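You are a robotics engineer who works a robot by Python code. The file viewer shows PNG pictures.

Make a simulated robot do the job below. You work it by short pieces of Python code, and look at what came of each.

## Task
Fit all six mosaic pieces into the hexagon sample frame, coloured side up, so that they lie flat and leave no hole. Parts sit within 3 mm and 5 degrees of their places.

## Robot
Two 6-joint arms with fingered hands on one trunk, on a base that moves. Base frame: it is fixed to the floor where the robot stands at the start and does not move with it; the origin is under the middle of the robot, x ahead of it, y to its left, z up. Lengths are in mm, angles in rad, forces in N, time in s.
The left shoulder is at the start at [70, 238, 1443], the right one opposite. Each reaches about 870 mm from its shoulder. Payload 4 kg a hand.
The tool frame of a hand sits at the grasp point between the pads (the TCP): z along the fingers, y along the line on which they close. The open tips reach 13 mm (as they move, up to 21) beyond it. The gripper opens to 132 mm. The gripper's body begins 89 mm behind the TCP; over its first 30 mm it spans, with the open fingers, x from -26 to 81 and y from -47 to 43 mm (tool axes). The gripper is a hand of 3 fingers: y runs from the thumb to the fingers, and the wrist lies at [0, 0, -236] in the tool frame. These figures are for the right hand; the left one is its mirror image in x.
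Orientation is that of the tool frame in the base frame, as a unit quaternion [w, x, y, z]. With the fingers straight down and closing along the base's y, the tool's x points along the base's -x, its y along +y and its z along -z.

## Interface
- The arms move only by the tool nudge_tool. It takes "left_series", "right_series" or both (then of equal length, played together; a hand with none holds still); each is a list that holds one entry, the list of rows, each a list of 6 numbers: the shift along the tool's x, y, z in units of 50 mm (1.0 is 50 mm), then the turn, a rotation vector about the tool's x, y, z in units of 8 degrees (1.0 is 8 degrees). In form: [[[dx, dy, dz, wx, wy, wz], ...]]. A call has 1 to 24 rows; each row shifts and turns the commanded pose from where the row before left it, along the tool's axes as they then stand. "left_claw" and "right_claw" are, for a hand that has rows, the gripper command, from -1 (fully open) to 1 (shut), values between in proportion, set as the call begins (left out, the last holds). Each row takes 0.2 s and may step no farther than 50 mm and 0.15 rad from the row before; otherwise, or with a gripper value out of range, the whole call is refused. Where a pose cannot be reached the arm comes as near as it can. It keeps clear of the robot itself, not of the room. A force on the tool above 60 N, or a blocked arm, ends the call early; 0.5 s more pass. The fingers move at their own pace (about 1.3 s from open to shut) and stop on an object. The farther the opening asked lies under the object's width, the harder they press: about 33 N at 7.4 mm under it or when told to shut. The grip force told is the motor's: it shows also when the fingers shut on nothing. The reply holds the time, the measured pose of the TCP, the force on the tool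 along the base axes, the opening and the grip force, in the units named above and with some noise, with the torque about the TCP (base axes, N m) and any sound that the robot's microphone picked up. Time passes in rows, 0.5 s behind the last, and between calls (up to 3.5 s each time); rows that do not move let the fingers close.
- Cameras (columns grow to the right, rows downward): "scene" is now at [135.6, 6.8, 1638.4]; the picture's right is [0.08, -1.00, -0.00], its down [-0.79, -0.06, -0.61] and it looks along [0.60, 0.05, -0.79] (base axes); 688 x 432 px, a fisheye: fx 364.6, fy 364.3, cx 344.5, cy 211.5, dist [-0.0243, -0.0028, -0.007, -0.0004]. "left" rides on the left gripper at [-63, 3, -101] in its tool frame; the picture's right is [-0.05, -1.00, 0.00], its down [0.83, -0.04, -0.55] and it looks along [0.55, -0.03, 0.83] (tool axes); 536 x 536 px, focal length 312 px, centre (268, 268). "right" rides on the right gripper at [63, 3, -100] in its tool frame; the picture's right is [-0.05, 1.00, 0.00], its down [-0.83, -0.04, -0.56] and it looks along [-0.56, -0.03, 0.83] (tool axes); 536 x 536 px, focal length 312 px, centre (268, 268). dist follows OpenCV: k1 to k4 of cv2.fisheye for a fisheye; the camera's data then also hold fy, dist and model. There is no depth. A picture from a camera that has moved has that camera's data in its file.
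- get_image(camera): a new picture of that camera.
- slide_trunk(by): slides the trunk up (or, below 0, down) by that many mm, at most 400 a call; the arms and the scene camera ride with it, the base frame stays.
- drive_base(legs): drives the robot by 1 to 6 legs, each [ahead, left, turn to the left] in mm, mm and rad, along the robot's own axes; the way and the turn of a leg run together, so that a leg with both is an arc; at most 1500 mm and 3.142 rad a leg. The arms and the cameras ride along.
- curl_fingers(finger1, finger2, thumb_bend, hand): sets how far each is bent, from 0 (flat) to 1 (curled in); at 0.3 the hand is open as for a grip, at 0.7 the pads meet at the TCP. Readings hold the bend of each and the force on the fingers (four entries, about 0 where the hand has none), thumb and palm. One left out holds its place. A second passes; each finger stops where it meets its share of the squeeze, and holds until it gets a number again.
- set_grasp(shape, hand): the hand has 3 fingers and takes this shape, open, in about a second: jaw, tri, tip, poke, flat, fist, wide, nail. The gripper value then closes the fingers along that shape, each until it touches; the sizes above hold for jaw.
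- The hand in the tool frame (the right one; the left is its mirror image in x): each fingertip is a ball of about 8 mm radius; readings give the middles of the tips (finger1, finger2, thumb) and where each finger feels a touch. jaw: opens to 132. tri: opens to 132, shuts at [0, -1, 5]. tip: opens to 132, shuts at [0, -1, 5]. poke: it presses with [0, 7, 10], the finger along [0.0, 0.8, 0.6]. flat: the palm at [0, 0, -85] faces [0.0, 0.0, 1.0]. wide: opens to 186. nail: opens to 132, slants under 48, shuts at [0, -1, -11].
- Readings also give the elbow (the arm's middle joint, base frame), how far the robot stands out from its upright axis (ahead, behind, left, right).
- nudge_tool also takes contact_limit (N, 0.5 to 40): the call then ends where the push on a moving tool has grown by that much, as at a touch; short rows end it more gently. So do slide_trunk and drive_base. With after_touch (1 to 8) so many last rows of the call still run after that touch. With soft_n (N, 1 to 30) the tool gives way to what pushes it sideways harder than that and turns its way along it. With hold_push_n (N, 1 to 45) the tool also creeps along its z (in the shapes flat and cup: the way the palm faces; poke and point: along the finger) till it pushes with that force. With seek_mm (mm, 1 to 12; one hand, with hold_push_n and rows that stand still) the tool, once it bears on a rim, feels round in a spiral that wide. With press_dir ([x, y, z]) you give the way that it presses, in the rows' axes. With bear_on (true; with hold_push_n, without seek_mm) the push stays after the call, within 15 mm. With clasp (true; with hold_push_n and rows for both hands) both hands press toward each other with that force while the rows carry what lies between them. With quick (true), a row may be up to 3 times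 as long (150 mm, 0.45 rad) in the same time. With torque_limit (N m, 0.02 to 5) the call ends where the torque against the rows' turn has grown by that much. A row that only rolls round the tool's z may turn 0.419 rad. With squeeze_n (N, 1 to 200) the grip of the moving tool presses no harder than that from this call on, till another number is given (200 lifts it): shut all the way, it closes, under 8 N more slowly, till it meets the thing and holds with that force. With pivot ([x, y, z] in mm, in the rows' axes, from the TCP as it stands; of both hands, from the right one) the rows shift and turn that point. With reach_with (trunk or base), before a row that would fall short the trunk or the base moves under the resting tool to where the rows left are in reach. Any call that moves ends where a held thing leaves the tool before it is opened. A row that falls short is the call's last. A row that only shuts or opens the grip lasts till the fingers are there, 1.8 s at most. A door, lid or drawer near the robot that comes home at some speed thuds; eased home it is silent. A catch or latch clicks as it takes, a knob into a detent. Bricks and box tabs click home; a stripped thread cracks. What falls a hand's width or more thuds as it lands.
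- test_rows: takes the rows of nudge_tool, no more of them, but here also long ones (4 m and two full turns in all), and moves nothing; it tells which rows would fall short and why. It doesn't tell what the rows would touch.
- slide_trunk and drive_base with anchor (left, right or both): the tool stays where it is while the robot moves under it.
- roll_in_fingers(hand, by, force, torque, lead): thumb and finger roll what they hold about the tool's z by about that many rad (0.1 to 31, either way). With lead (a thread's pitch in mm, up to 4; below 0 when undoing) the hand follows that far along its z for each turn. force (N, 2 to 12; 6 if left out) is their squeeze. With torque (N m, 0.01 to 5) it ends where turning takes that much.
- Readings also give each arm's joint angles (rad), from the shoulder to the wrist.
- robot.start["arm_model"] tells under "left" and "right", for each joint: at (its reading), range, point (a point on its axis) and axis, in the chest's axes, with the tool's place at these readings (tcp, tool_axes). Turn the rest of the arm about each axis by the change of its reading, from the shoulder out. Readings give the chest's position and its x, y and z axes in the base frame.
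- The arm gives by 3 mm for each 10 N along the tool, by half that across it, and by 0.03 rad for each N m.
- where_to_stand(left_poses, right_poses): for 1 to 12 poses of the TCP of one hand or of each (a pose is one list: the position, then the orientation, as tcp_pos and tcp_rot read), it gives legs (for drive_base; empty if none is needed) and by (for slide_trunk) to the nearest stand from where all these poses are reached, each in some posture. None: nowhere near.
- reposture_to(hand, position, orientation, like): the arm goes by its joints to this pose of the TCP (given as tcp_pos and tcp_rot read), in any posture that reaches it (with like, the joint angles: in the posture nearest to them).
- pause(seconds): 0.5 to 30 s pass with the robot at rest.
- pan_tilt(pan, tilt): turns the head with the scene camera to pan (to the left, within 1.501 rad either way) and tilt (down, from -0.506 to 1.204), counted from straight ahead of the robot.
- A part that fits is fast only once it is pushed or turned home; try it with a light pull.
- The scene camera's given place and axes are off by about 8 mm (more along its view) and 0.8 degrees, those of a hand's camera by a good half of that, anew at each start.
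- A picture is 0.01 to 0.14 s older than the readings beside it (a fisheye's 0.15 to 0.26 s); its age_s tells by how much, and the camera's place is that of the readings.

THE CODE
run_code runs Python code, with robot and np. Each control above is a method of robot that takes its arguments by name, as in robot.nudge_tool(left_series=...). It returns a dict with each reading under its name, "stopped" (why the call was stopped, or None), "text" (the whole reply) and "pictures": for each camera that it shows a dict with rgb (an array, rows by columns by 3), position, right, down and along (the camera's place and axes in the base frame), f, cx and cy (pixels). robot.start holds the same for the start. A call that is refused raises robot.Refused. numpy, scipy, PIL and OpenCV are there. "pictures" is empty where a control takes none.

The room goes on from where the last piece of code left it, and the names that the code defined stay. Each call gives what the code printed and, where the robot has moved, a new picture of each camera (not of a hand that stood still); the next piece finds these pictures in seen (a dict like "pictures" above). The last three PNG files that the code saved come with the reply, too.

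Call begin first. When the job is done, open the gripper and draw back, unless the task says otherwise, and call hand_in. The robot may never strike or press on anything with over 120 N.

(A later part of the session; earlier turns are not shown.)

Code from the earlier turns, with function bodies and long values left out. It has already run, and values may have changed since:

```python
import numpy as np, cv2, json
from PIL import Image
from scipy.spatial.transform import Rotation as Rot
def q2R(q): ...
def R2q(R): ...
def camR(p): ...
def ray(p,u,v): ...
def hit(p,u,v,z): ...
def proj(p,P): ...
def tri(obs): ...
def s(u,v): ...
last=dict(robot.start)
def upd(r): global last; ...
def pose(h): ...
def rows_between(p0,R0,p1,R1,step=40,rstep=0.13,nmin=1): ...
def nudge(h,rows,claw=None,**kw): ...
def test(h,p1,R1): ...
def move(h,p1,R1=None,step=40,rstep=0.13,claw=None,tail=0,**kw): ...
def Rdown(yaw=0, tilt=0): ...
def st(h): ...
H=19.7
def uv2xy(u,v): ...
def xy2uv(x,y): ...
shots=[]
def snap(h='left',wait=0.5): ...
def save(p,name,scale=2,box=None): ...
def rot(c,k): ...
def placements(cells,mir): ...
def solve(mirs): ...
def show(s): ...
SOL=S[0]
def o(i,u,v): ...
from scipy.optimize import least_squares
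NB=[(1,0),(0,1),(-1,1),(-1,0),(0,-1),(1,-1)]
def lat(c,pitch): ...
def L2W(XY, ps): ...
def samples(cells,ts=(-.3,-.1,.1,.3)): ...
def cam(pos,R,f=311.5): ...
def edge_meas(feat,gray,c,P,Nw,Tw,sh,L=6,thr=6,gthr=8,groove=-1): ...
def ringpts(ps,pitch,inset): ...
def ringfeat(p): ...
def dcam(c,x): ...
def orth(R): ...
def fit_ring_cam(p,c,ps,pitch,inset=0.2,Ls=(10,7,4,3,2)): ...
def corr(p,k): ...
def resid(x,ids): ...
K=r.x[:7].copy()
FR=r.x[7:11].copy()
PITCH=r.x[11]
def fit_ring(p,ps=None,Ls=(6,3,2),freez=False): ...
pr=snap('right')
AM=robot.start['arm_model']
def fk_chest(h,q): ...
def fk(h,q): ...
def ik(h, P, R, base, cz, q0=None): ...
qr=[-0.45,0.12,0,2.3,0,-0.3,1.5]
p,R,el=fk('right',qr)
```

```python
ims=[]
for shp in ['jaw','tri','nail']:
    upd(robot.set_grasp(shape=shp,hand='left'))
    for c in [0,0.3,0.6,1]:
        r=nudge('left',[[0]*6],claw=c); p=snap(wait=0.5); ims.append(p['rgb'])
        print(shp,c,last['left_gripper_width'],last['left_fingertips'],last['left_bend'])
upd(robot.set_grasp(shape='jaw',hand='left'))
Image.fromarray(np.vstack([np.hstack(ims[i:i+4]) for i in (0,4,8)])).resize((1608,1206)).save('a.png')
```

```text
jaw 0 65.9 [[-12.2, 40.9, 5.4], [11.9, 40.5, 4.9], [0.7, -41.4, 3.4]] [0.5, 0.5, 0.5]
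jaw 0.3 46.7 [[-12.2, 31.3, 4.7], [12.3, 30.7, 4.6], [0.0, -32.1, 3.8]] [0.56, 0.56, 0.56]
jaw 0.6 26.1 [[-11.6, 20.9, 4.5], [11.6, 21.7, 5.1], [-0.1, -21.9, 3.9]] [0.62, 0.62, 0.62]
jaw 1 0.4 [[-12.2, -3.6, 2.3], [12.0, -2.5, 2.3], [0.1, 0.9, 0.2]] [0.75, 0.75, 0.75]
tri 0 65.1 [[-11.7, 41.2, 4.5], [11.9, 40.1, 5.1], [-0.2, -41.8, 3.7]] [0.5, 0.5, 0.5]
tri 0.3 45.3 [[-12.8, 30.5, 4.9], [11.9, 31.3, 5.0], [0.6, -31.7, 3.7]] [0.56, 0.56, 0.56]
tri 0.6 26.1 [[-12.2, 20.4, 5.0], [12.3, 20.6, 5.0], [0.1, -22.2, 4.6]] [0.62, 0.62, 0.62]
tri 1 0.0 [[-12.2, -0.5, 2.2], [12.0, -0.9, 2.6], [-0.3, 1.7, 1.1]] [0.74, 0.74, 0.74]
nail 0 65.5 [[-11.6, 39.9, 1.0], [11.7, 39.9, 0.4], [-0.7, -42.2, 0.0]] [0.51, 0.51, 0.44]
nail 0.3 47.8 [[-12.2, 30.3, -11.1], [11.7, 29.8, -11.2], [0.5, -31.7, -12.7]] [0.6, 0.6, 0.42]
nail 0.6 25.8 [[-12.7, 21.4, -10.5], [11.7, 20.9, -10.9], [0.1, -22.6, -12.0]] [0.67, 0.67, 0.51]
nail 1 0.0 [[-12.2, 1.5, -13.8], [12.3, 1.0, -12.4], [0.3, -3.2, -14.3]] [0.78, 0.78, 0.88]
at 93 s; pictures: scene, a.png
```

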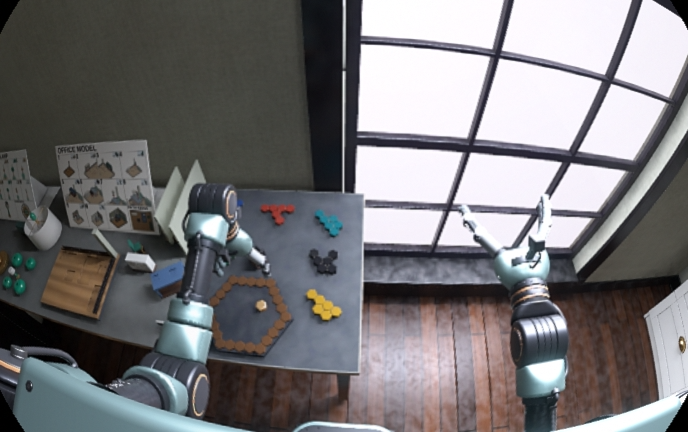

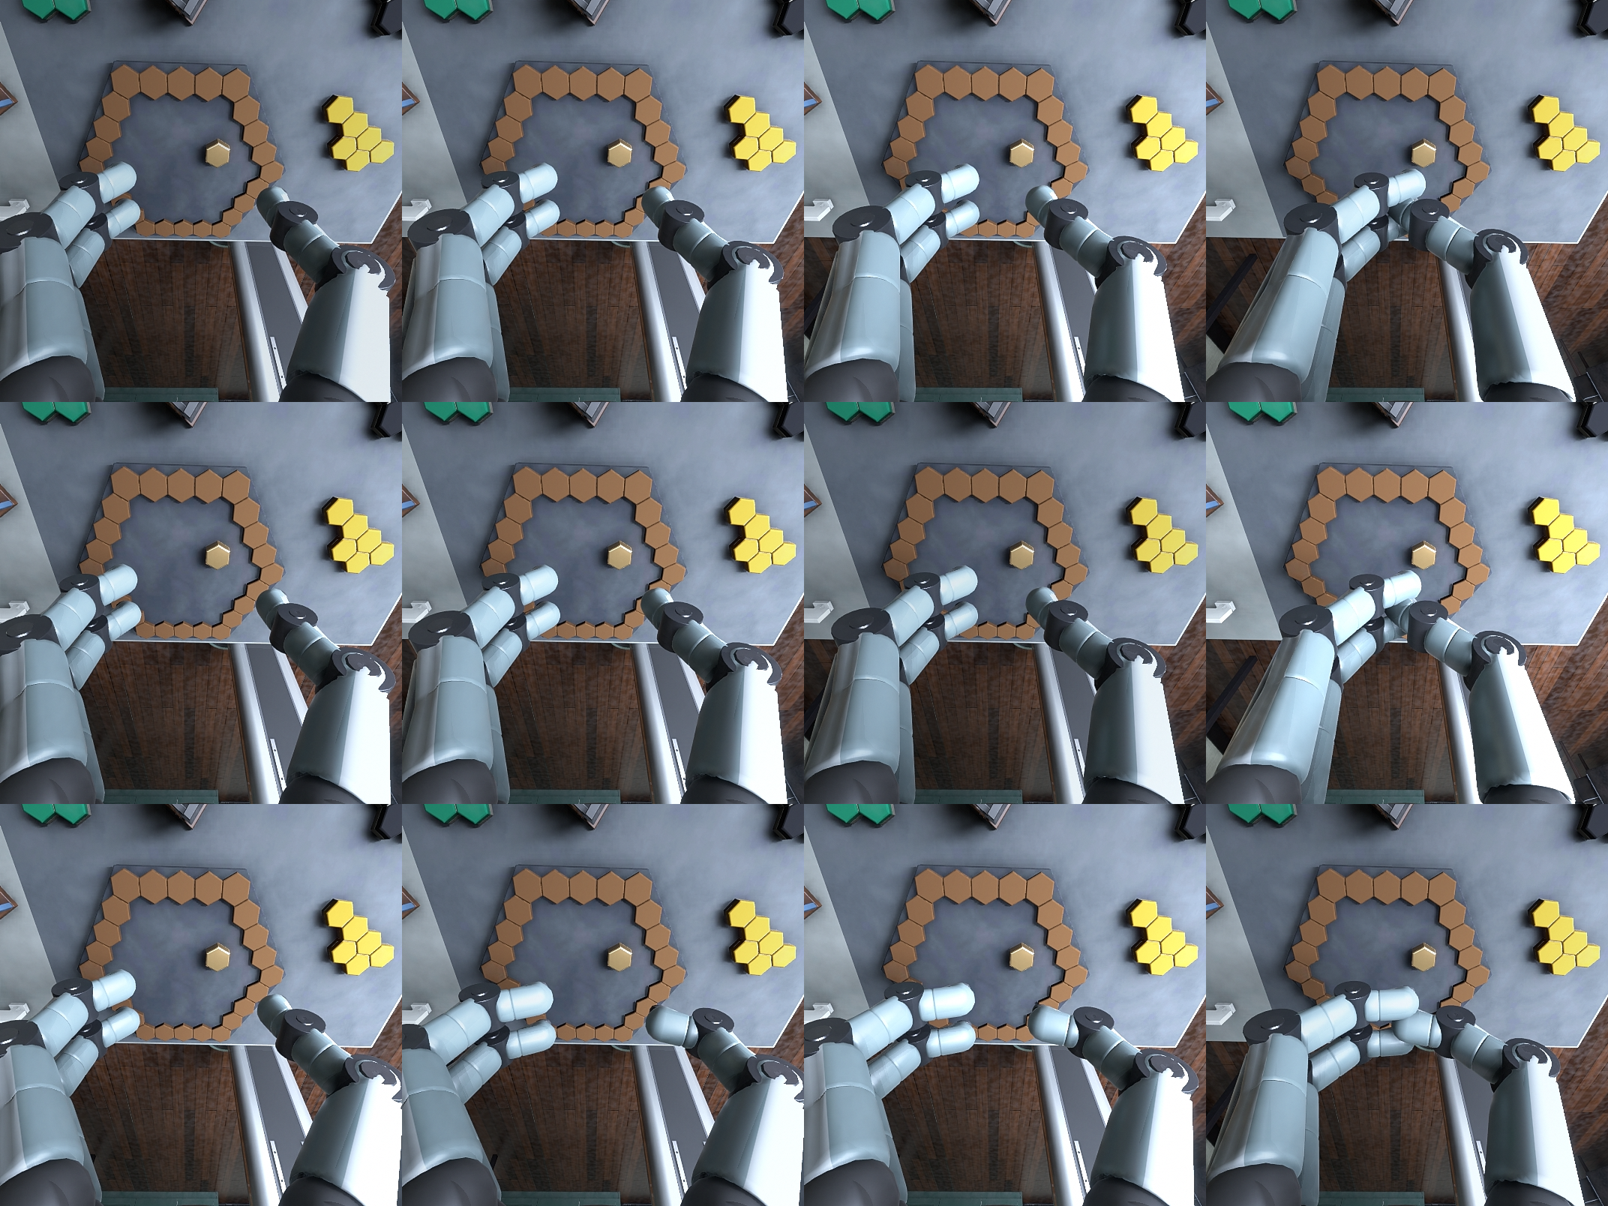

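```python
def claw(w): return float(np.clip(1-w/66.,-1,1))
def down(h,dist,lim=3,step=1.0,**kw):
    p0,R0=pose(h); n=int(np.ceil(dist/step)); r=None
    while n>0:
        k=min(n,24); n-=k
        d=R0.T@np.array([0,0,-step])/50
        r=nudge(h,[[*map(float,d),0,0,0]]*k,contact_limit=lim,**kw)
        if r['stopped']: break
    return r
nudge('left',[[0]*6],claw=claw(20))
c=L2W(lat((-.7,.7),PITCH),FR)[0]
move('left',[c[0],c[1],830],Rdown(H,0)); p=snap(); st('left'); print(fit_ring(p,freez=True))
move('left',[c[0],c[1],816],Rdown(H,0)); p=snap(); st('left'); print(fit_ring(p,freez=True))
r=down('left',24,2.5); print(r['text'])
p=snap(); st('left'); print(fit_ring(p,freez=True)); save(p,'a.png')
```

```text
left p [466.6  34.8 831.8] z [-0. -0. -1.] yaw 19.7 F [-0.2, -0.5, 0.3] w 20.0 g 0.0 q [0.026, 0.117, 0.0, 1.457, 0.119, -1.485, 1.562]
(array([487.32,  32.6 , 799.93,  21.39]), 177, 0.24)
left p [467.5  33.3 814.1] z [-0. -0. -1.] yaw 19.7 F [-0.3, 0.6, 0.1] w 19.9 g 0.1 q [0.04, 0.108, 0.0, 1.389, 0.11, -1.431, 1.555]
(array([487.48,  33.45, 800.4 ,  21.44]), 135, 0.29)
time: 100.4
left_tcp_pos: [468.5, 32.4, 809.6]
left_tcp_rot: [-0.001, -0.171, 0.985, 0.0]
left_contact_force: [-0.4, -0.9, 1.0]
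left_ft_torque: [0.0, -0.04, -0.03]
left_gripper_width: 19.9
left_grasp_force: 0.1
left_shape: jaw
left_bend: [0.64, 0.64, 0.64]
left_finger forces: [0.0, 0.0, 0.0, 0.0, 0.0, 0.0]
left_fingertips: [[-11.5, 18.3, 5.3], [11.9, 17.9, 5.4], [0.0, -19.3, 4.2]]
left_joint angles: [0.042, 0.106, 0.0, 1.368, 0.108, -1.414, 1.553]
left_elbow: [181.9, -79.7, 1124.0]
right_tcp_pos: [722.6, -433.6, 1195.1]
right_tcp_rot: [-0.075, 0.687, 0.2, 0.695]
right_contact_force: [0.2, -0.1, 0.5]
right_ft_torque: [-0.02, 0.03, 0.02]
right_gripper_width: 131.9
right_grasp_force: 0.1
right_shape: jaw
right_bend: [0.3, 0.3, 0.3]
right_finger forces: [0.0, 0.0, 0.1, 0.1, 0.1, 0.1]
right_fingertips: [[12.5, 73.6, 5.4], [-11.8, 74.4, 5.1], [-0.3, -74.6, 3.9]]
right_joint angles: [-0.456, 0.129, 0.0, 2.307, -0.019, -0.3, 1.527]
right_elbow: [217.5, -648.7, 1143.7]
left joints allow a turn about the tool's z of: [4.538, -1.396]
trunk travel left (down, up): [-888.0, 52.0]
robot x, y, heading: [164.3, -374.6, 0.344]
stands out: [524.0, 271.0, 340.0, 332.0]
chest position: [167.5, -372.9, 1442.3]
chest axes: [[0.9427, 0.3335, -0.0014], [-0.3335, 0.9427, -0.0001], [0.0013, 0.0005, 1.0]]
head pan, tilt: [0.079, 0.915]
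stopped in row 7 (left hand): the force on the tool changed by as much as was asked; the commanded pose now lies on the row's line, as far along as the tool got
left p [467.6  33.5 810.5] z [-0. -0. -1.] yaw 19.7 F [0.4, 0.4, 0.3] w 19.9 g 0.1 q [0.044, 0.108, 0.0, 1.367, 0.11, -1.414, 1.553]
(array([487.38,  31.55, 800.58,  21.45]), 120, 0.21)
at 101 s; pictures: scene, left, a.png
```

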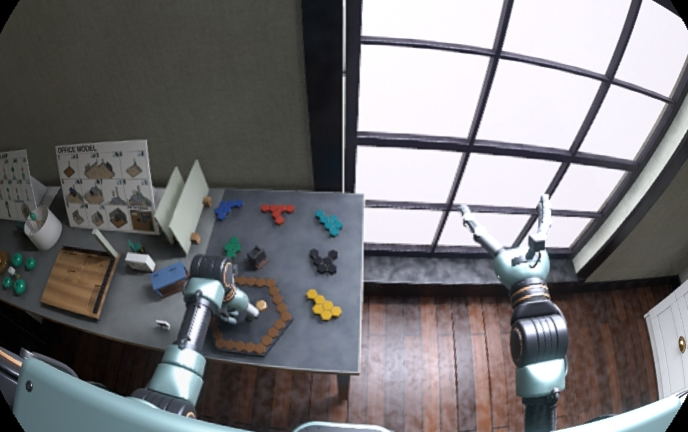

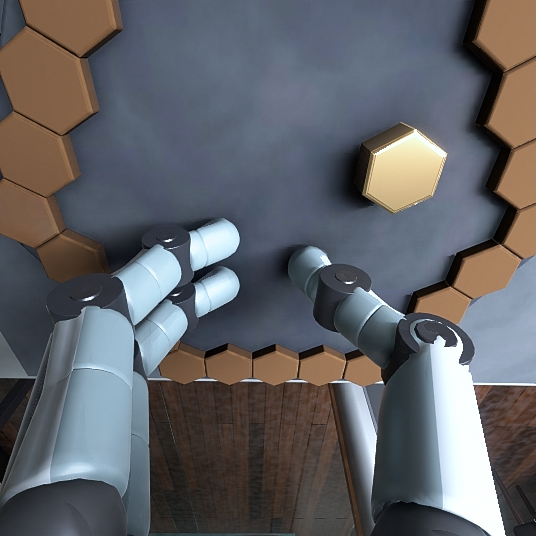

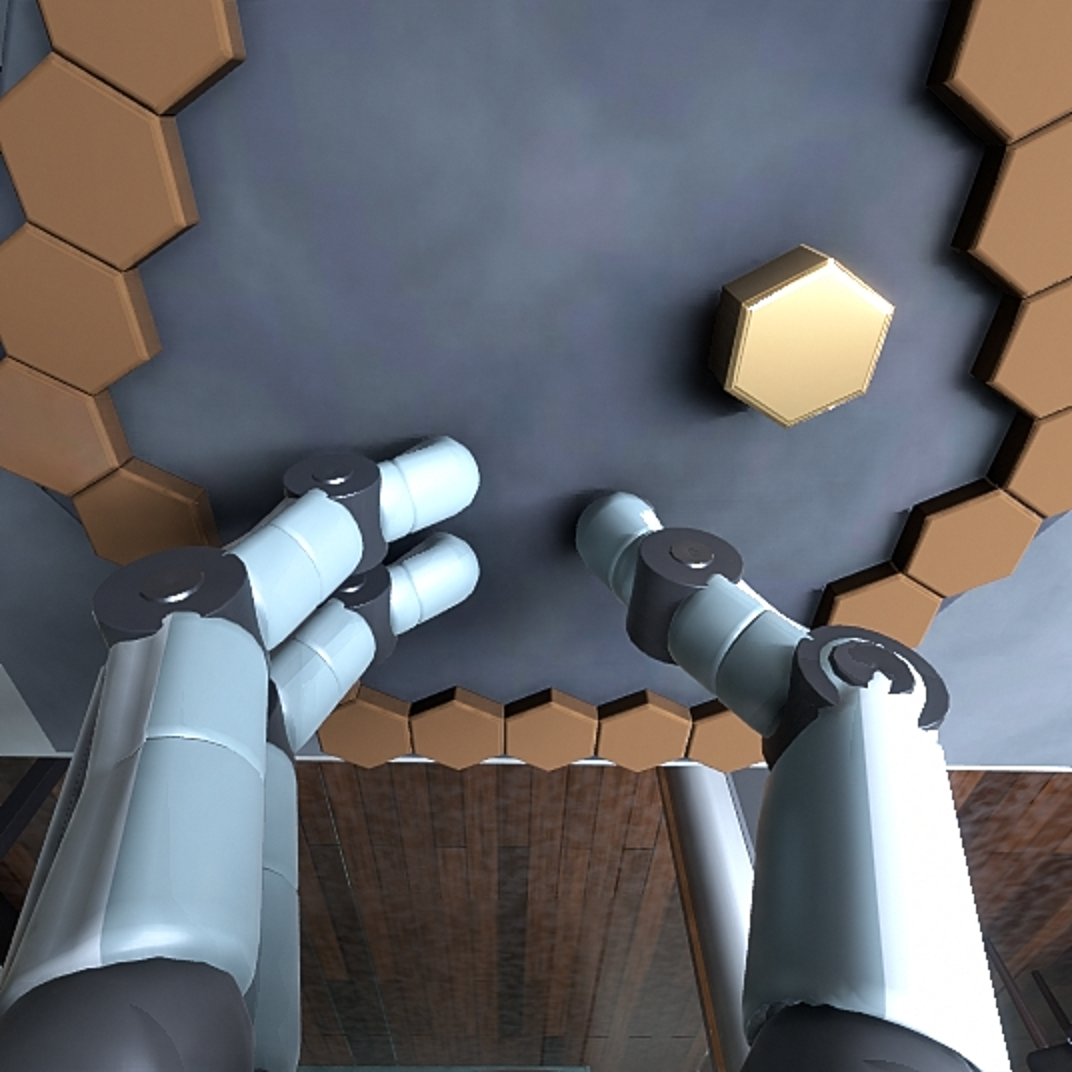

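```python
move('left',[*uv2xy(500,-140),880],Rdown(H,0))
for cz in [1442,1350,1280,1200,1130]:
    print('cz',cz)
    for n,(u,v,z,b) in dict(fr_near=(410,-134,820,(105,-400,0)),fr_near_hi=(410,-134,890,(105,-400,0)),fr_far=(530,-134,820,(105,-400,0)),green=(650,-45,805,(105,-400,0)),red=(785,-155,805,(105,-400,0)),blue=(780,0,805,(105,-280,0)),blue2=(780,0,805,(115,-180,-12))).items():
        print('  ',n,*ik('left',[*uv2xy(u,v),z],Rdown(H),b,cz))
```

```text
cz 1442
   fr_near [-0.33  0.1   0.    1.75  0.09 -1.43  1.59] 0.0
   fr_near_hi [-0.36  0.13  0.    2.    0.12 -1.64  1.63] 0.0
   fr_far [ 0.04  0.07  0.    1.4   0.07 -1.45  1.56] 0.0
   green [ 0.63  0.19  0.    0.47  0.17 -1.12  1.38] 0.0
   red [ 0.85  0.01  0.    0.19  0.01 -0.83  1.56] 67.8
   blue [ 0.84  0.06  0.    0.19  0.04 -0.83  1.51] 65.5
   blue2 [ 0.82  0.11  0.    0.19  0.09 -0.91  1.65] 29.7
cz 1350
   fr_near [-0.36  0.15  0.    2.07  0.14 -1.71  1.64] 0.0
   fr_near_hi [-0.32  0.2   0.    2.26  0.2  -1.93  1.71] 0.0
   fr_far [ 0.02  0.09  0.    1.71  0.1  -1.74  1.58] 0.0
   green [ 0.45  0.24  0.    1.07  0.21 -1.53  1.46] 0.0
   red [ 0.99  0.01  0.    0.19  0.01 -1.07  1.56] 31.2
   blue [ 0.98  0.06  0.    0.19  0.04 -1.07  1.5 ] 29.0
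   blue2 [ 0.78  0.13  0.    0.54  0.09 -1.33  1.67] 0.0
cz 1280
   fr_near [-0.32  0.2   0.    2.26  0.2  -1.93  1.71] 0.0
   fr_near_hi [-0.22  0.28  0.    2.41  0.33 -2.17  1.82] 0.0
   fr_far [ 0.06  0.12  0.    1.89  0.12 -1.96  1.61] 0.0
   green [ 0.44  0.27  0.    1.29  0.25 -1.75  1.5 ] 0.0
   red [ 1.1   0.01  0.    0.19  0.01 -1.25  1.56] 10.7
   blue [ 1.09  0.07  0.    0.19  0.03 -1.25  1.5 ] 8.4
   blue2 [ 0.7   0.14  0.    0.91  0.11 -1.61  1.69] 0.0
cz 1200
   fr_near [-0.2   0.29  0.    2.43  0.35 -2.2   1.84] 0.0
   fr_near_hi [-0.01  0.37  0.    2.53  0.6  -2.44  2.05] 0.0
   fr_far [ 0.17  0.14  0.    2.04  0.17 -2.21  1.65] 0.0
   green [ 0.5   0.31  0.    1.46  0.29 -1.96  1.53] 0.0
   red [ 1.05  0.01  0.    0.53  0.01 -1.58  1.56] 0.0
   blue [ 1.02  0.07  0.    0.58  0.04 -1.61  1.51] 0.0
   blue2 [ 0.72  0.16  0.    1.12  0.12 -1.85  1.71] 0.0
cz 1130
   fr_near [-0.01  0.37  0.    2.53  0.6  -2.44  2.05] 0.0
   fr_near_hi [ 0.26  0.42  0.    2.57  0.99 -2.66  2.39] 0.0
   fr_far [ 0.31  0.16  0.    2.12  0.23 -2.42  1.7 ] 0.0
   green [ 0.59  0.34  0.    1.55  0.33 -2.14  1.56] 0.0
   red [ 1.06  0.01  0.    0.73  0.01 -1.79  1.56] 0.0
   blue [ 1.04  0.08  0.    0.77  0.04 -1.81  1.52] 0.0
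   blue2 [ 0.79  0.17  0.    1.22  0.13 -2.02  1.72] 0.0
at 102 s; pictures: scene, left
```

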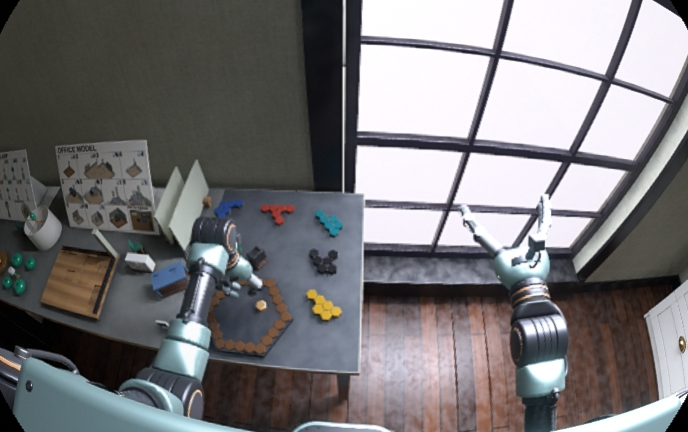

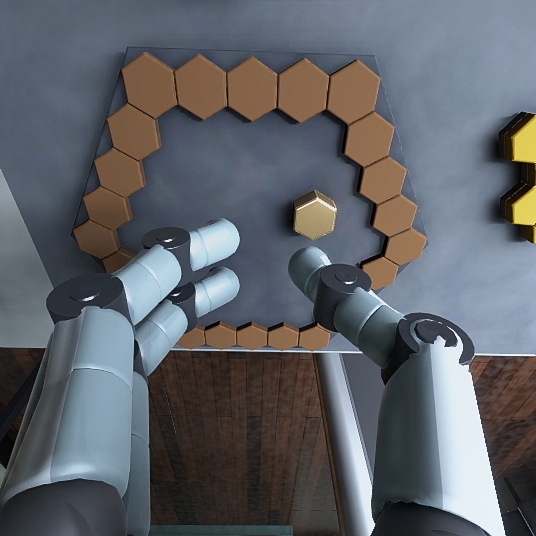

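```python
def base_uv():
    b=last['robot x, y, heading']; return np.r_[xy2uv(*b[:2]),np.degrees(b[2])-H]
def goto_base(u,v,hd=0,**kw):
    b=last['robot x, y, heading']; dh=np.radians(H+hd)-b[2]; legs=[]
    d=uv2xy(u,v)-np.array(b[:2]); a=b[2]
    legs.append([float(d[0]*np.cos(a)+d[1]*np.sin(a)),float(-d[0]*np.sin(a)+d[1]*np.cos(a)),0.])
    if abs(dh)>0.02: legs.append([0.,0.,float(dh)])
    r=upd(robot.drive_base(legs=legs,**kw)); print('base',base_uv(),r['stopped']); return r
def trunk(cz,**kw):
    r=upd(robot.slide_trunk(by=float(cz-last['chest position'][2]),**kw)); print('chest',last['chest position'],r['stopped']); return r
move('left',[*uv2xy(470,-160),920],Rdown(H,0),claw=-1)
goto_base(95,-530)
yi=[]
for u,v,z,yaw in [(500,-320,860,0),(490,-320,825,0),(470,-310,840,-90),(470,-320,840,-150)]:
    move('left',[*uv2xy(u,v),z],Rdown(H+yaw,0)); p=snap(); yi.append(len(shots)-1); st('left')
save(shots[yi[1]],'a.png',4,(130,100,400,370));save(shots[yi[2]],'b.png',4,(130,160,400,430));save(shots[yi[3]],'c.png',4,(130,160,400,430))
```

```text
base [  97.26 -531.71   -0.28] None
left p [ 579.8 -131.9  860.7] z [ 0.  0. -1.] yaw 19.81 F [-0.6, 0.3, 0.7] w 132.0 g 0.1 q [-0.038, -0.08, 0.0, 1.625, -0.079, -1.583, 1.571]
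left p [ 568.8 -136.7  823.7] z [ 0.  0. -1.] yaw 19.81 F [0.6, -0.5, 0.5] w 132.0 g 0.1 q [-0.059, -0.075, 0.0, 1.531, -0.073, -1.468, 1.578]
left p [ 547.5 -134.1  841.8] z [ 0. -0. -1.] yaw -70.78 F [0.0, -0.3, 1.0] w 132.0 g 0.1 q [-0.126, -0.051, 0.0, 1.656, -0.045, -1.531, -0.005]
left p [ 549.2 -142.2  839. ] z [-0. -0. -1.] yaw -129.95 F [-0.9, 1.0, 0.1] w 132.0 g 0.1 q [-0.126, -0.079, 0.0, 1.649, -0.075, -1.525, -1.045]
at 114 s; pictures: scene, right, left, a.png, b.png, c.png
```

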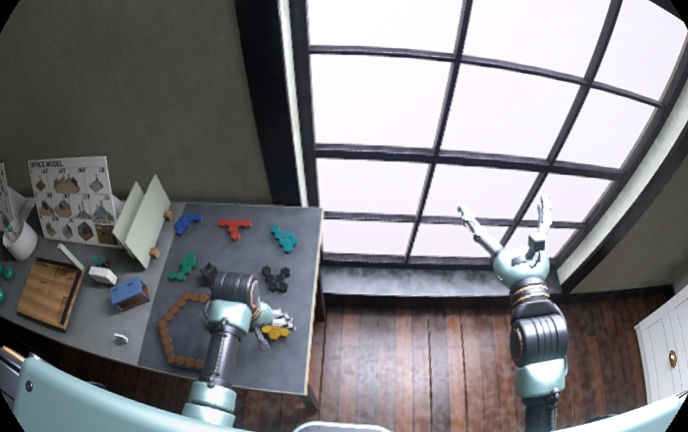

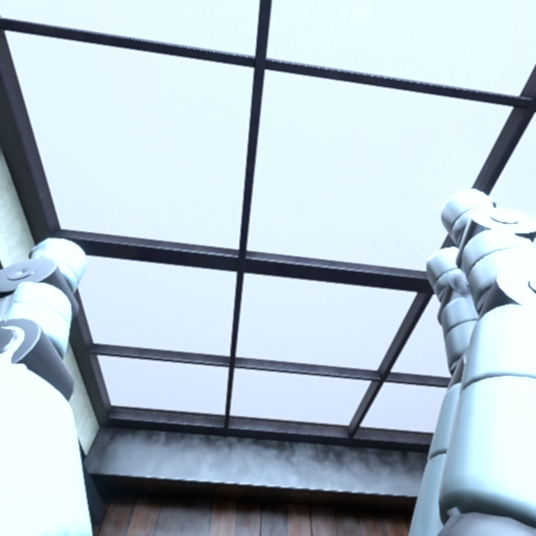

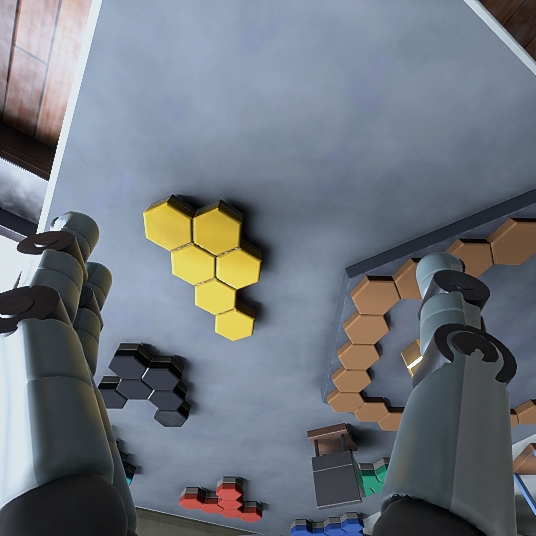

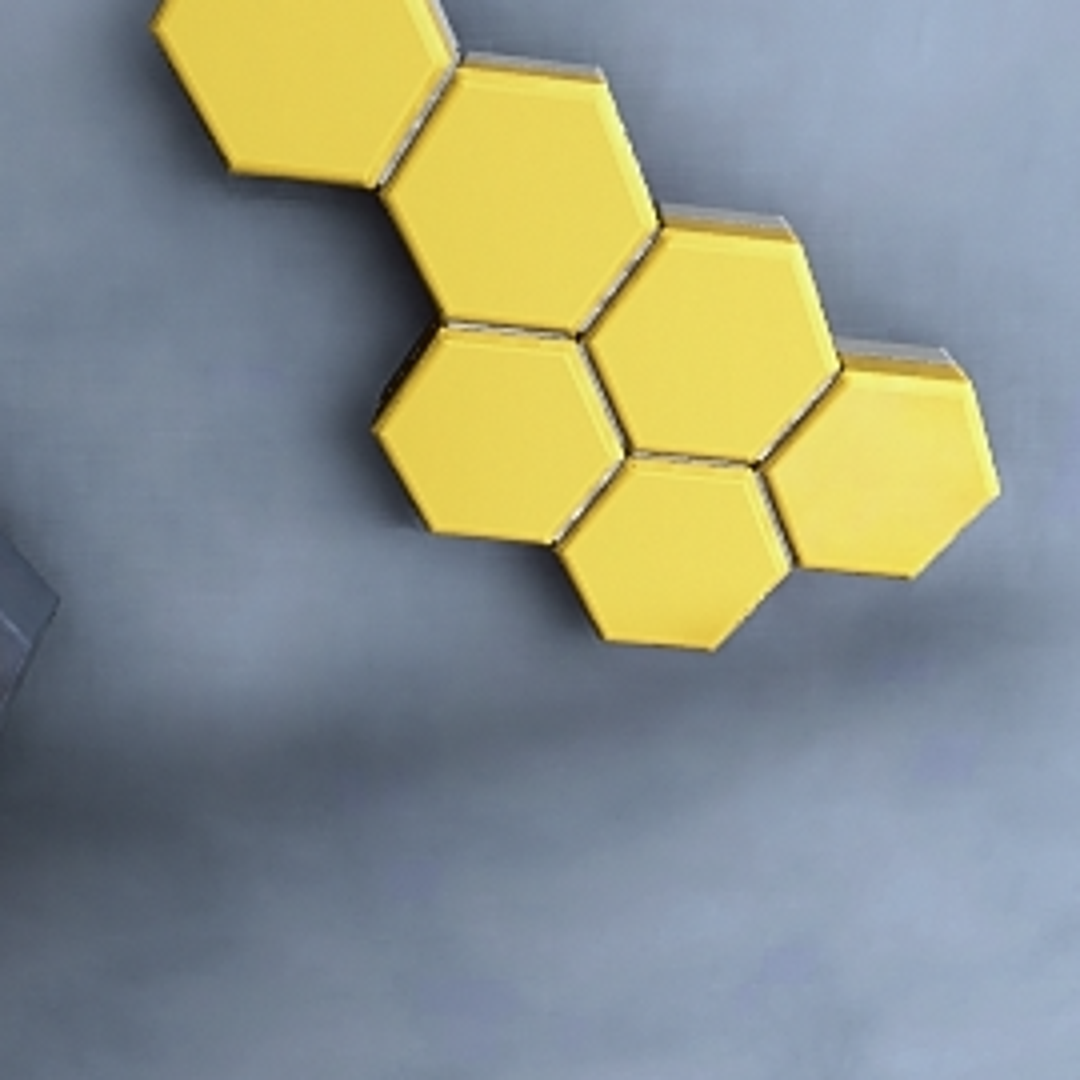

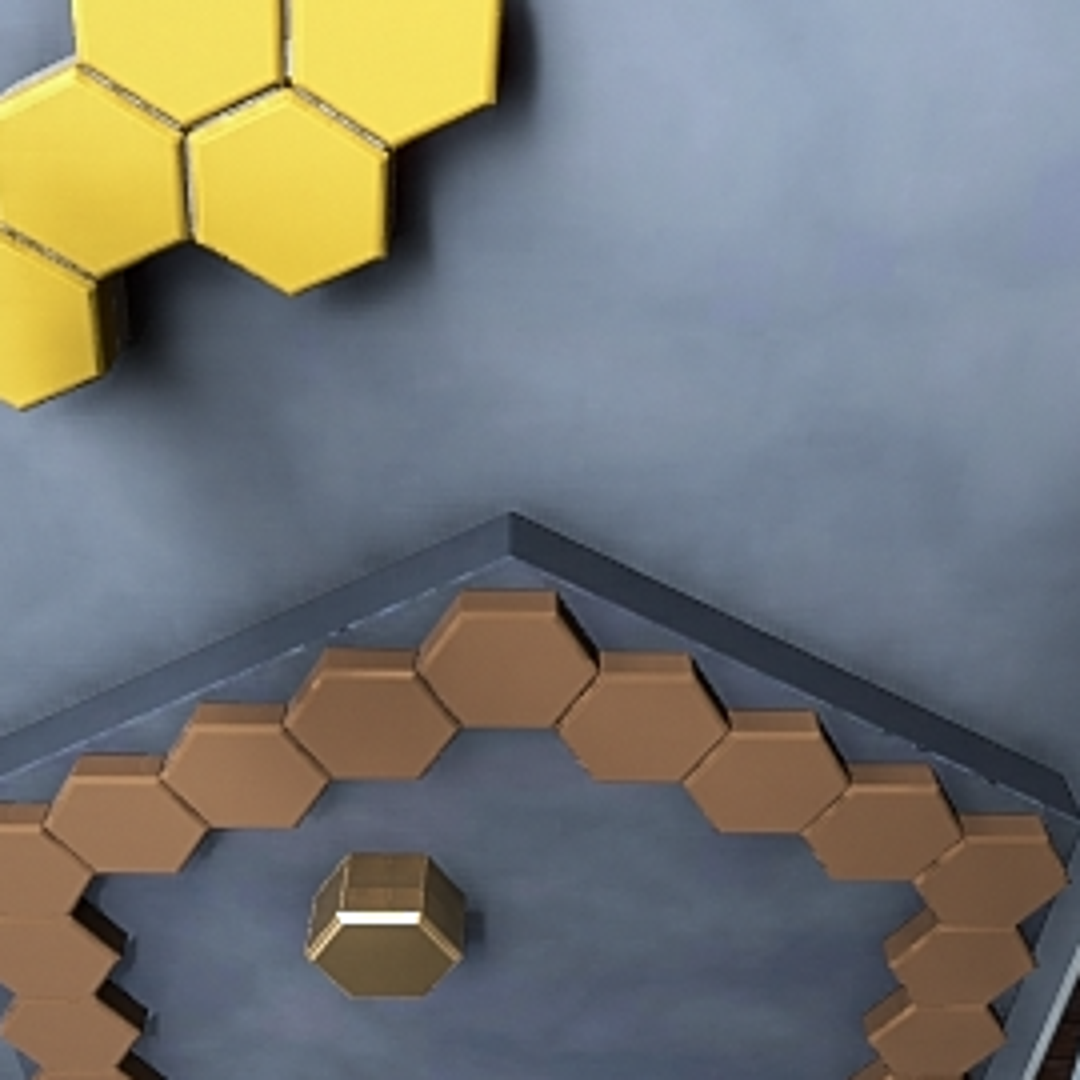

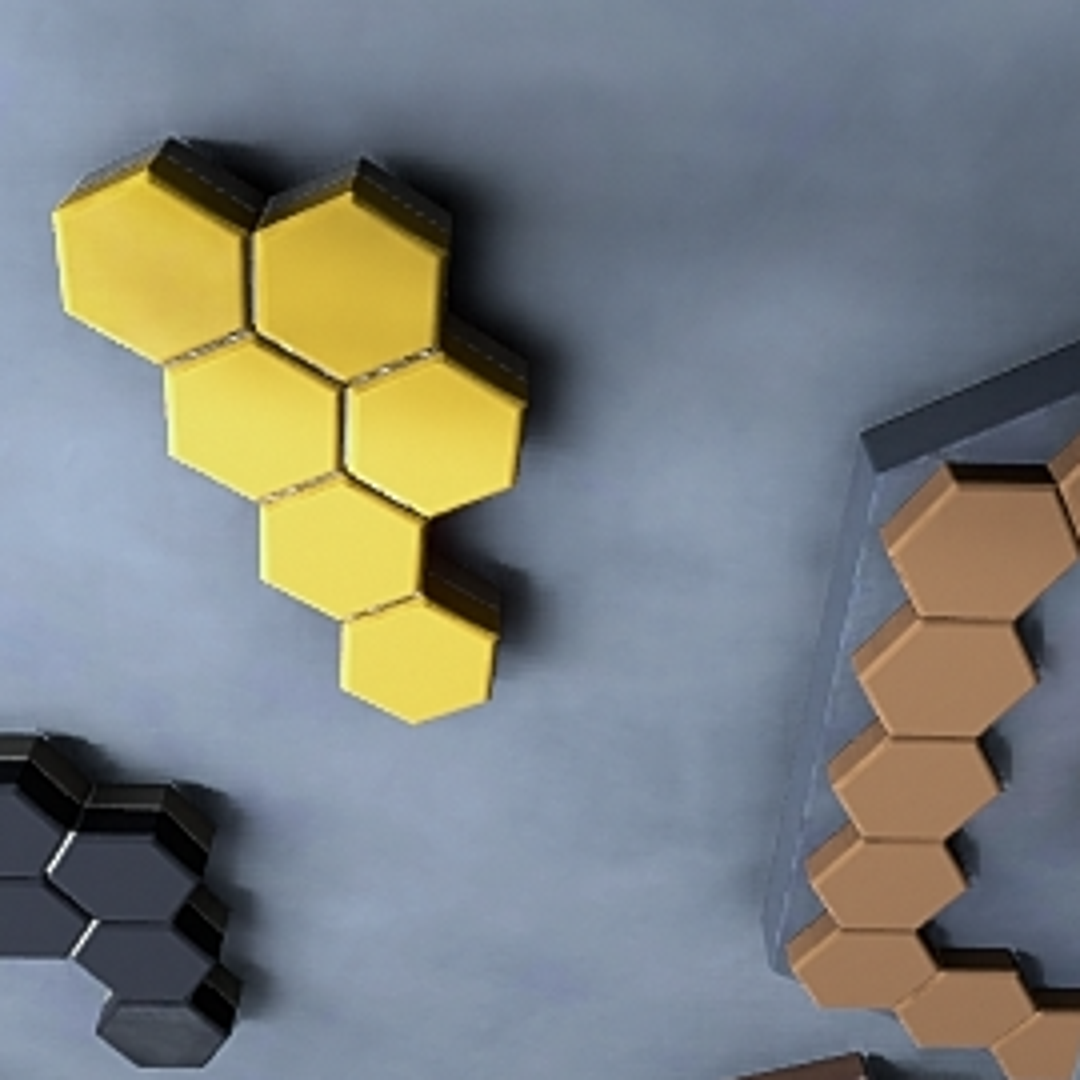

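```python
FEAT=dict(yellow=(.5,.5,-1),red=(1,-.5,-.5),green=(-.5,1,-.5),teal=(-1,.5,.5),blue=(-.5,-.5,1),black=(-.33,-.33,-.33))
# piece cells in their final frame coordinates: a piece pose equal to FR means "in place"
CELLS={n:[tuple(c) for c in SOL[n][2]] for n in SOL}
PS={n:samples(CELLS[n],ts=(-.36,-.18,0,.18,.36)) for n in CELLS}
CEN={n:lat(CELLS[n],1.).mean(0) for n in CELLS}
def piecepts(n,ps,inset,pitch=None,tilt=(0,0)):
    # ps: pose of the centroid of the top face
    pitch=pitch or PITCH; C,N,sh=PS[n]
    XY=(C-CEN[n])*pitch-N*inset*(~sh)[:,None]
    P=L2W(XY,ps); P[:,2]+=(P[:,0]-ps[0])*tilt[0]+(P[:,1]-ps[1])*tilt[1]; z0=(0,0,0,ps[3])
    return P,L2W(N,z0),L2W(np.c_[-N[:,1],N[:,0]],z0),sh
def pfeat(p,n):
    im=p['rgb'].astype(float); return im@np.array(FEAT[n]), im.mean(2)
INSET=0.5
def fit_piece(p,n,ps,c=None,Ls=(14,8,4,2.5,2),freez=False,inset=None,mask=None):
    c=c or corr(p,K); ps=np.array(ps,float); feat,gray=pfeat(p,n); inset=INSET if inset is None else inset
    for L in Ls:
        P,Nw,Tw,sh=piecepts(n,ps,inset)
        m,nn,ok=edge_meas(feat,gray,c,P,Nw,Tw,sh,L,thr=4)
        v=np.array(c['position'])-P
        facing=np.sum(v*Nw,1)/v[:,2]>(0.02 if L<6 else 9)
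        ok&=~sh&~facing
        if mask is not None: ok&=~mask[np.clip(m[:,1],0,535).astype(int),np.clip(m[:,0],0,535).astype(int)]
        w=np.array([1,1,1. if freez and L<6 else 0,1])
        f=lambda x:np.sum((proj(c,piecepts(n,ps+x*w,inset)[0][ok])-m[ok])*nn[ok],1)
        r=least_squares(f,np.zeros(4),loss='soft_l1' if L>6 else 'cauchy',f_scale=.5); ps=ps+r.x*w
    return ps,(m,nn,ok),float(np.median(np.abs(r.fun)).round(2))
def outline(n,inset=None):
    inset=INSET if inset is None else inset; segs=[]
    for c in CELLS[n]:
        for d in NB:
            if (c[0]+d[0],c[1]+d[1]) in CELLS[n]: continue
            nn=lat(d,1.); t=np.array([-nn[1],nn[0]]); m=(lat(c,1.)-CEN[n])*PITCH+nn*(PITCH/2-inset); h=(PITCH/2-inset)/np.sqrt(3)
            segs.append([m-t*h,m+t*h])
    return np.array(segs)
def overlay(p,c,items,name,box=(0,0,536,536),scale=2,pts=None):
    im=np.ascontiguousarray(np.array(Image.fromarray(p['rgb'][box[1]:box[3],box[0]:box[2]]).resize((int((box[2]-box[0])*scale),int((box[3]-box[1])*scale)),Image.BICUBIC)))
    T=lambda a:tuple(int(x) for x in np.round(((a-box[:2]+.5)*scale-.5)*16))
    for n,ps,col in items:
        for s_ in outline(n):
            a=proj(c,L2W(s_,ps)); cv2.line(im,T(a[0]),T(a[1]),col,1,cv2.LINE_AA,4)
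    if pts is not None:
        for a in pts: cv2.circle(im,T(a),32,(255,0,255),-1,cv2.LINE_AA,4)
    Image.fromarray(im).save(name)
def init_piece(n,p,px,z):
    # px: pixel centres of the cells in the order of PC[n]
    c=corr(p,K); W=np.array([hit(c,u,v,z)[:2] for u,v in px]); A=(lat(CELLS[n],1.)-CEN[n])*PITCH
    m=W.mean(0); a=A[:,1]-1j*A[:,0]; w=(W-m)@[1,1j]
    return np.array([*m,z,np.degrees(np.angle(np.sum(w*np.conj(a))))])
h2=lambda L:[((u+.5)/2-.5,(v+.5)/2-.5) for u,v in L]
ZT=800.
PP={}
PP['red']=init_piece('red',shots[3],h2([(287,289),(343,289),(400,289),(457,289),(373,335),(402,385)]),ZT)
PP['teal']=init_piece('teal',shots[3],h2([(644,322),(677,367),(732,361),(709,411),(764,405),(741,456)]),ZT)
PP['black']=init_piece('black',shots[3],h2([(634,608),(742,610),(661,657),(716,657),(688,706),(742,706)]),ZT)
PP['yellow']=init_piece('yellow',shots[3],h2([(641,865),(686,897),(731,929),(776,960),(680,952),(726,983)]),ZT)
PP['blue']=init_piece('blue',shots[4],h2([(320,277),(377,272),(433,265),(300,330),(357,323),(337,376)]),ZT)
PP['green']=init_piece('green',shots[4],h2([(463,560),(435,608),(489,609),(461,655),(433,702),(377,701)]),ZT)
for n,v in PP.items(): print(n,v,xy2uv(*v[:2]),'turn needed',((FR[3]-v[3]+180)%360-180).round(1))
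ym={}
for i in yi:
    ps,me,e=fit_piece(shots[i],'yellow',PP['yellow'],freez=True); ym[i]=(ps,me); print(i,ps,me[2].sum(),e, fit_ring(shots[i],freez=True,Ls=(10,6,3,2)))
i=yi[3]; ps=ym[i][0]
overlay(shots[i],corr(shots[i],K),[('yellow',ps,(255,0,0)),('yellow',ps-[0,0,12,0],(0,255,0))],'a.png',(130,180,300,350),6,ym[i][1][0][ym[i][1][2]])
```

```text
red [807.06 116.69 800.   142.91] [ 799.16 -162.2 ] turn needed -121.6
teal [834.79 -39.24 800.   -91.43] [ 772.7  -318.35] turn needed 112.8
black [715.   -80.87 800.   -38.71] [ 645.89 -317.16] turn needed 60.0
yellow [ 596.91 -133.86  800.    166.28] [ 516.85 -327.24] turn needed -145.0
blue [751.28 270.84 800.    90.79] [798.61   1.74] turn needed -69.5
green [626.13 175.05 800.   141.27] [648.49 -46.26] turn needed -120.0
37 [ 593.16 -136.05  793.6   166.75] 65 0.06 (array([485.34,  32.23, 799.42,  21.36]), 53, 0.09)
38 [ 593.46 -134.45  792.53  166.76] 70 0.08 (array([485.98,  33.93, 798.77,  21.12]), 17, 0.11)
39 [ 593.57 -136.01  793.63  166.73] 60 0.08 (array([486.09,  32.3 , 799.61,  21.32]), 240, 0.12)
40 [ 592.73 -135.27  792.28  166.78] 60 0.07 (array([484.79,  32.93, 798.75,  21.38]), 106, 0.13)
at 114 s; pictures: a.png
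```

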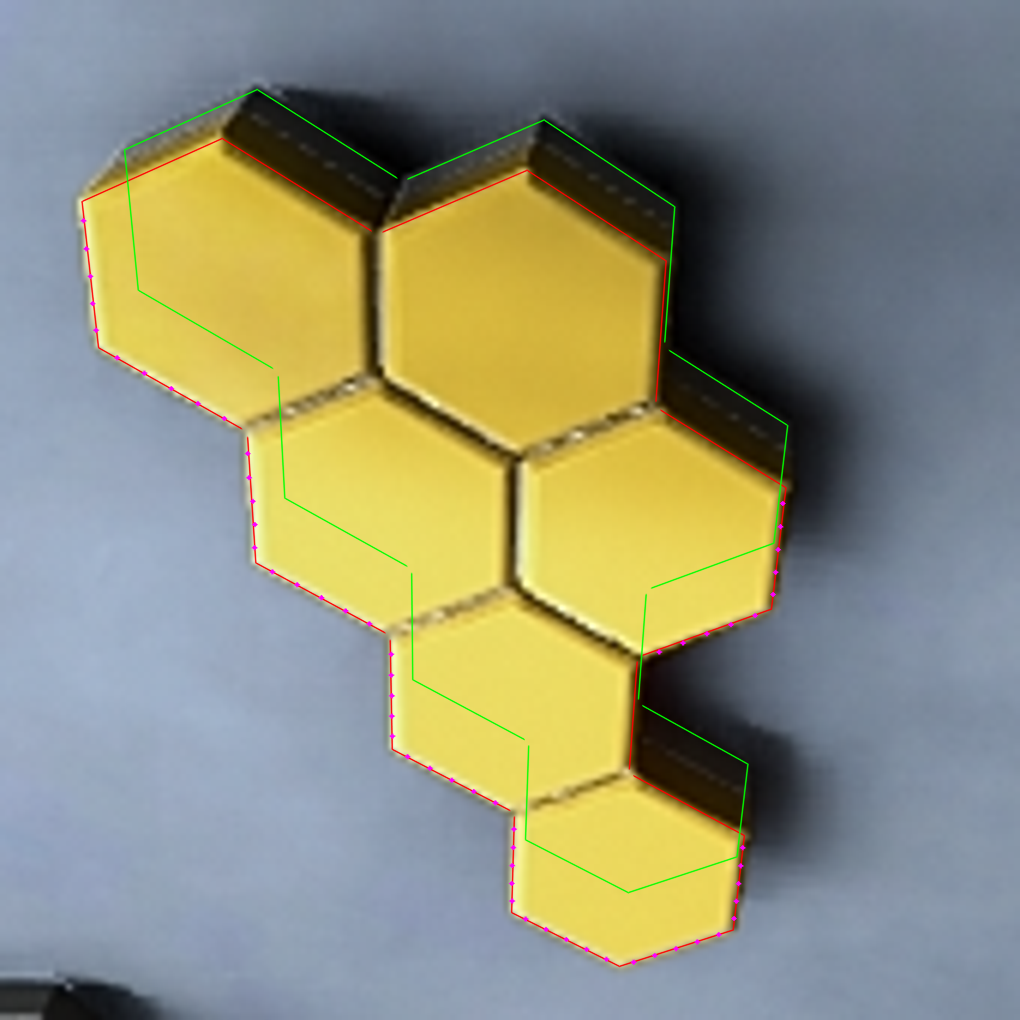

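```python
for i in yi:
    p=shots[i]; c=corr(p,K); ps,(m,nn,ok)=ym[i]
    f=lambda x:np.sum((proj(c,piecepts('yellow',x[:4],x[4])[0][ok])-m[ok])*nn[ok],1)
    r=least_squares(f,np.r_[ps,.5],loss='cauchy',f_scale=.3); print(i,r.x,np.median(np.abs(r.fun)).round(3))
i=yi[2]; p=shots[i]; c=corr(p,K); fr=fit_ring(p,freez=True)[0]
X=lambda u,v:(130+(u+.5)/4-.5,160+(v+.5)/4-.5)
def height(c,top,ztop,bot):
    T=hit(c,*top,ztop); zs=np.arange(-30,30,.1); e=np.linalg.norm(proj(c,T+np.outer(zs,[0,0,1]))-bot,axis=1); return zs[e.argmin()].round(1),e.min().round(2)
print('rim',height(c,X(508,608),fr[2],X(508,590)),height(c,X(770,728),fr[2],X(770,711)))
print('base',height(c,X(510,556),fr[2]-4.5,X(511,512)))
print('peg',height(c,X(385,852),fr[2]-4.5,X(380,916)))
def drawhex(im,c,ps,cell,inset,col,box,scale):
    a=np.radians(np.arange(30,391,60)); V=lat(cell,PITCH)+np.c_[np.cos(a),np.sin(a)]*(PITCH/2-inset)*2/np.sqrt(3)
    q=((proj(c,L2W(V,ps))-box[:2]+.5)*scale-.5)*16
    cv2.polylines(im,[q.round().astype(np.int32)],False,col,1,cv2.LINE_AA,4)
p=shots[36]; c=corr(p,K); fr=fit_ring(p,freez=True)[0]; c=fit_ring_cam(p,c,fr,PITCH,Ls=(3,2))[0]
box=(330,80,536,330); sc=4.5
im=np.array(Image.fromarray(p['rgb'][box[1]:box[3],box[0]:box[2]]).resize((int(206*sc),int(250*sc)),Image.BICUBIC))
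drawhex(im,c,fr+[0,0,8,0],(2,-1),.5,(255,0,0),box,sc);drawhex(im,c,fr+[0,0,-4.5,0],(2,-1),.5,(0,255,0),box,sc)
for cell in [(4,-1),(4,0),(3,1),(2,2)]:
    drawhex(im,c,fr,cell,0,(255,0,0),box,sc);drawhex(im,c,fr+[0,0,-4.5,0],cell,0,(0,255,0),box,sc)
Image.fromarray(im).save('a.png')
```

```text
37 [ 593.14 -136.06  793.52  166.73    0.48] 0.066
38 [ 593.43 -134.46  792.39  166.75    0.46] 0.073
39 [ 593.6  -135.92  793.33  166.7     0.43] 0.082
40 [ 592.66 -135.33  792.41  166.78    0.53] 0.063
rim (np.float64(-4.3), np.float64(0.16)) (np.float64(-3.7), np.float64(0.85))
base (np.float64(-11.4), np.float64(0.15))
peg (np.float64(13.7), np.float64(0.8))
at 114 s; pictures: a.png
```

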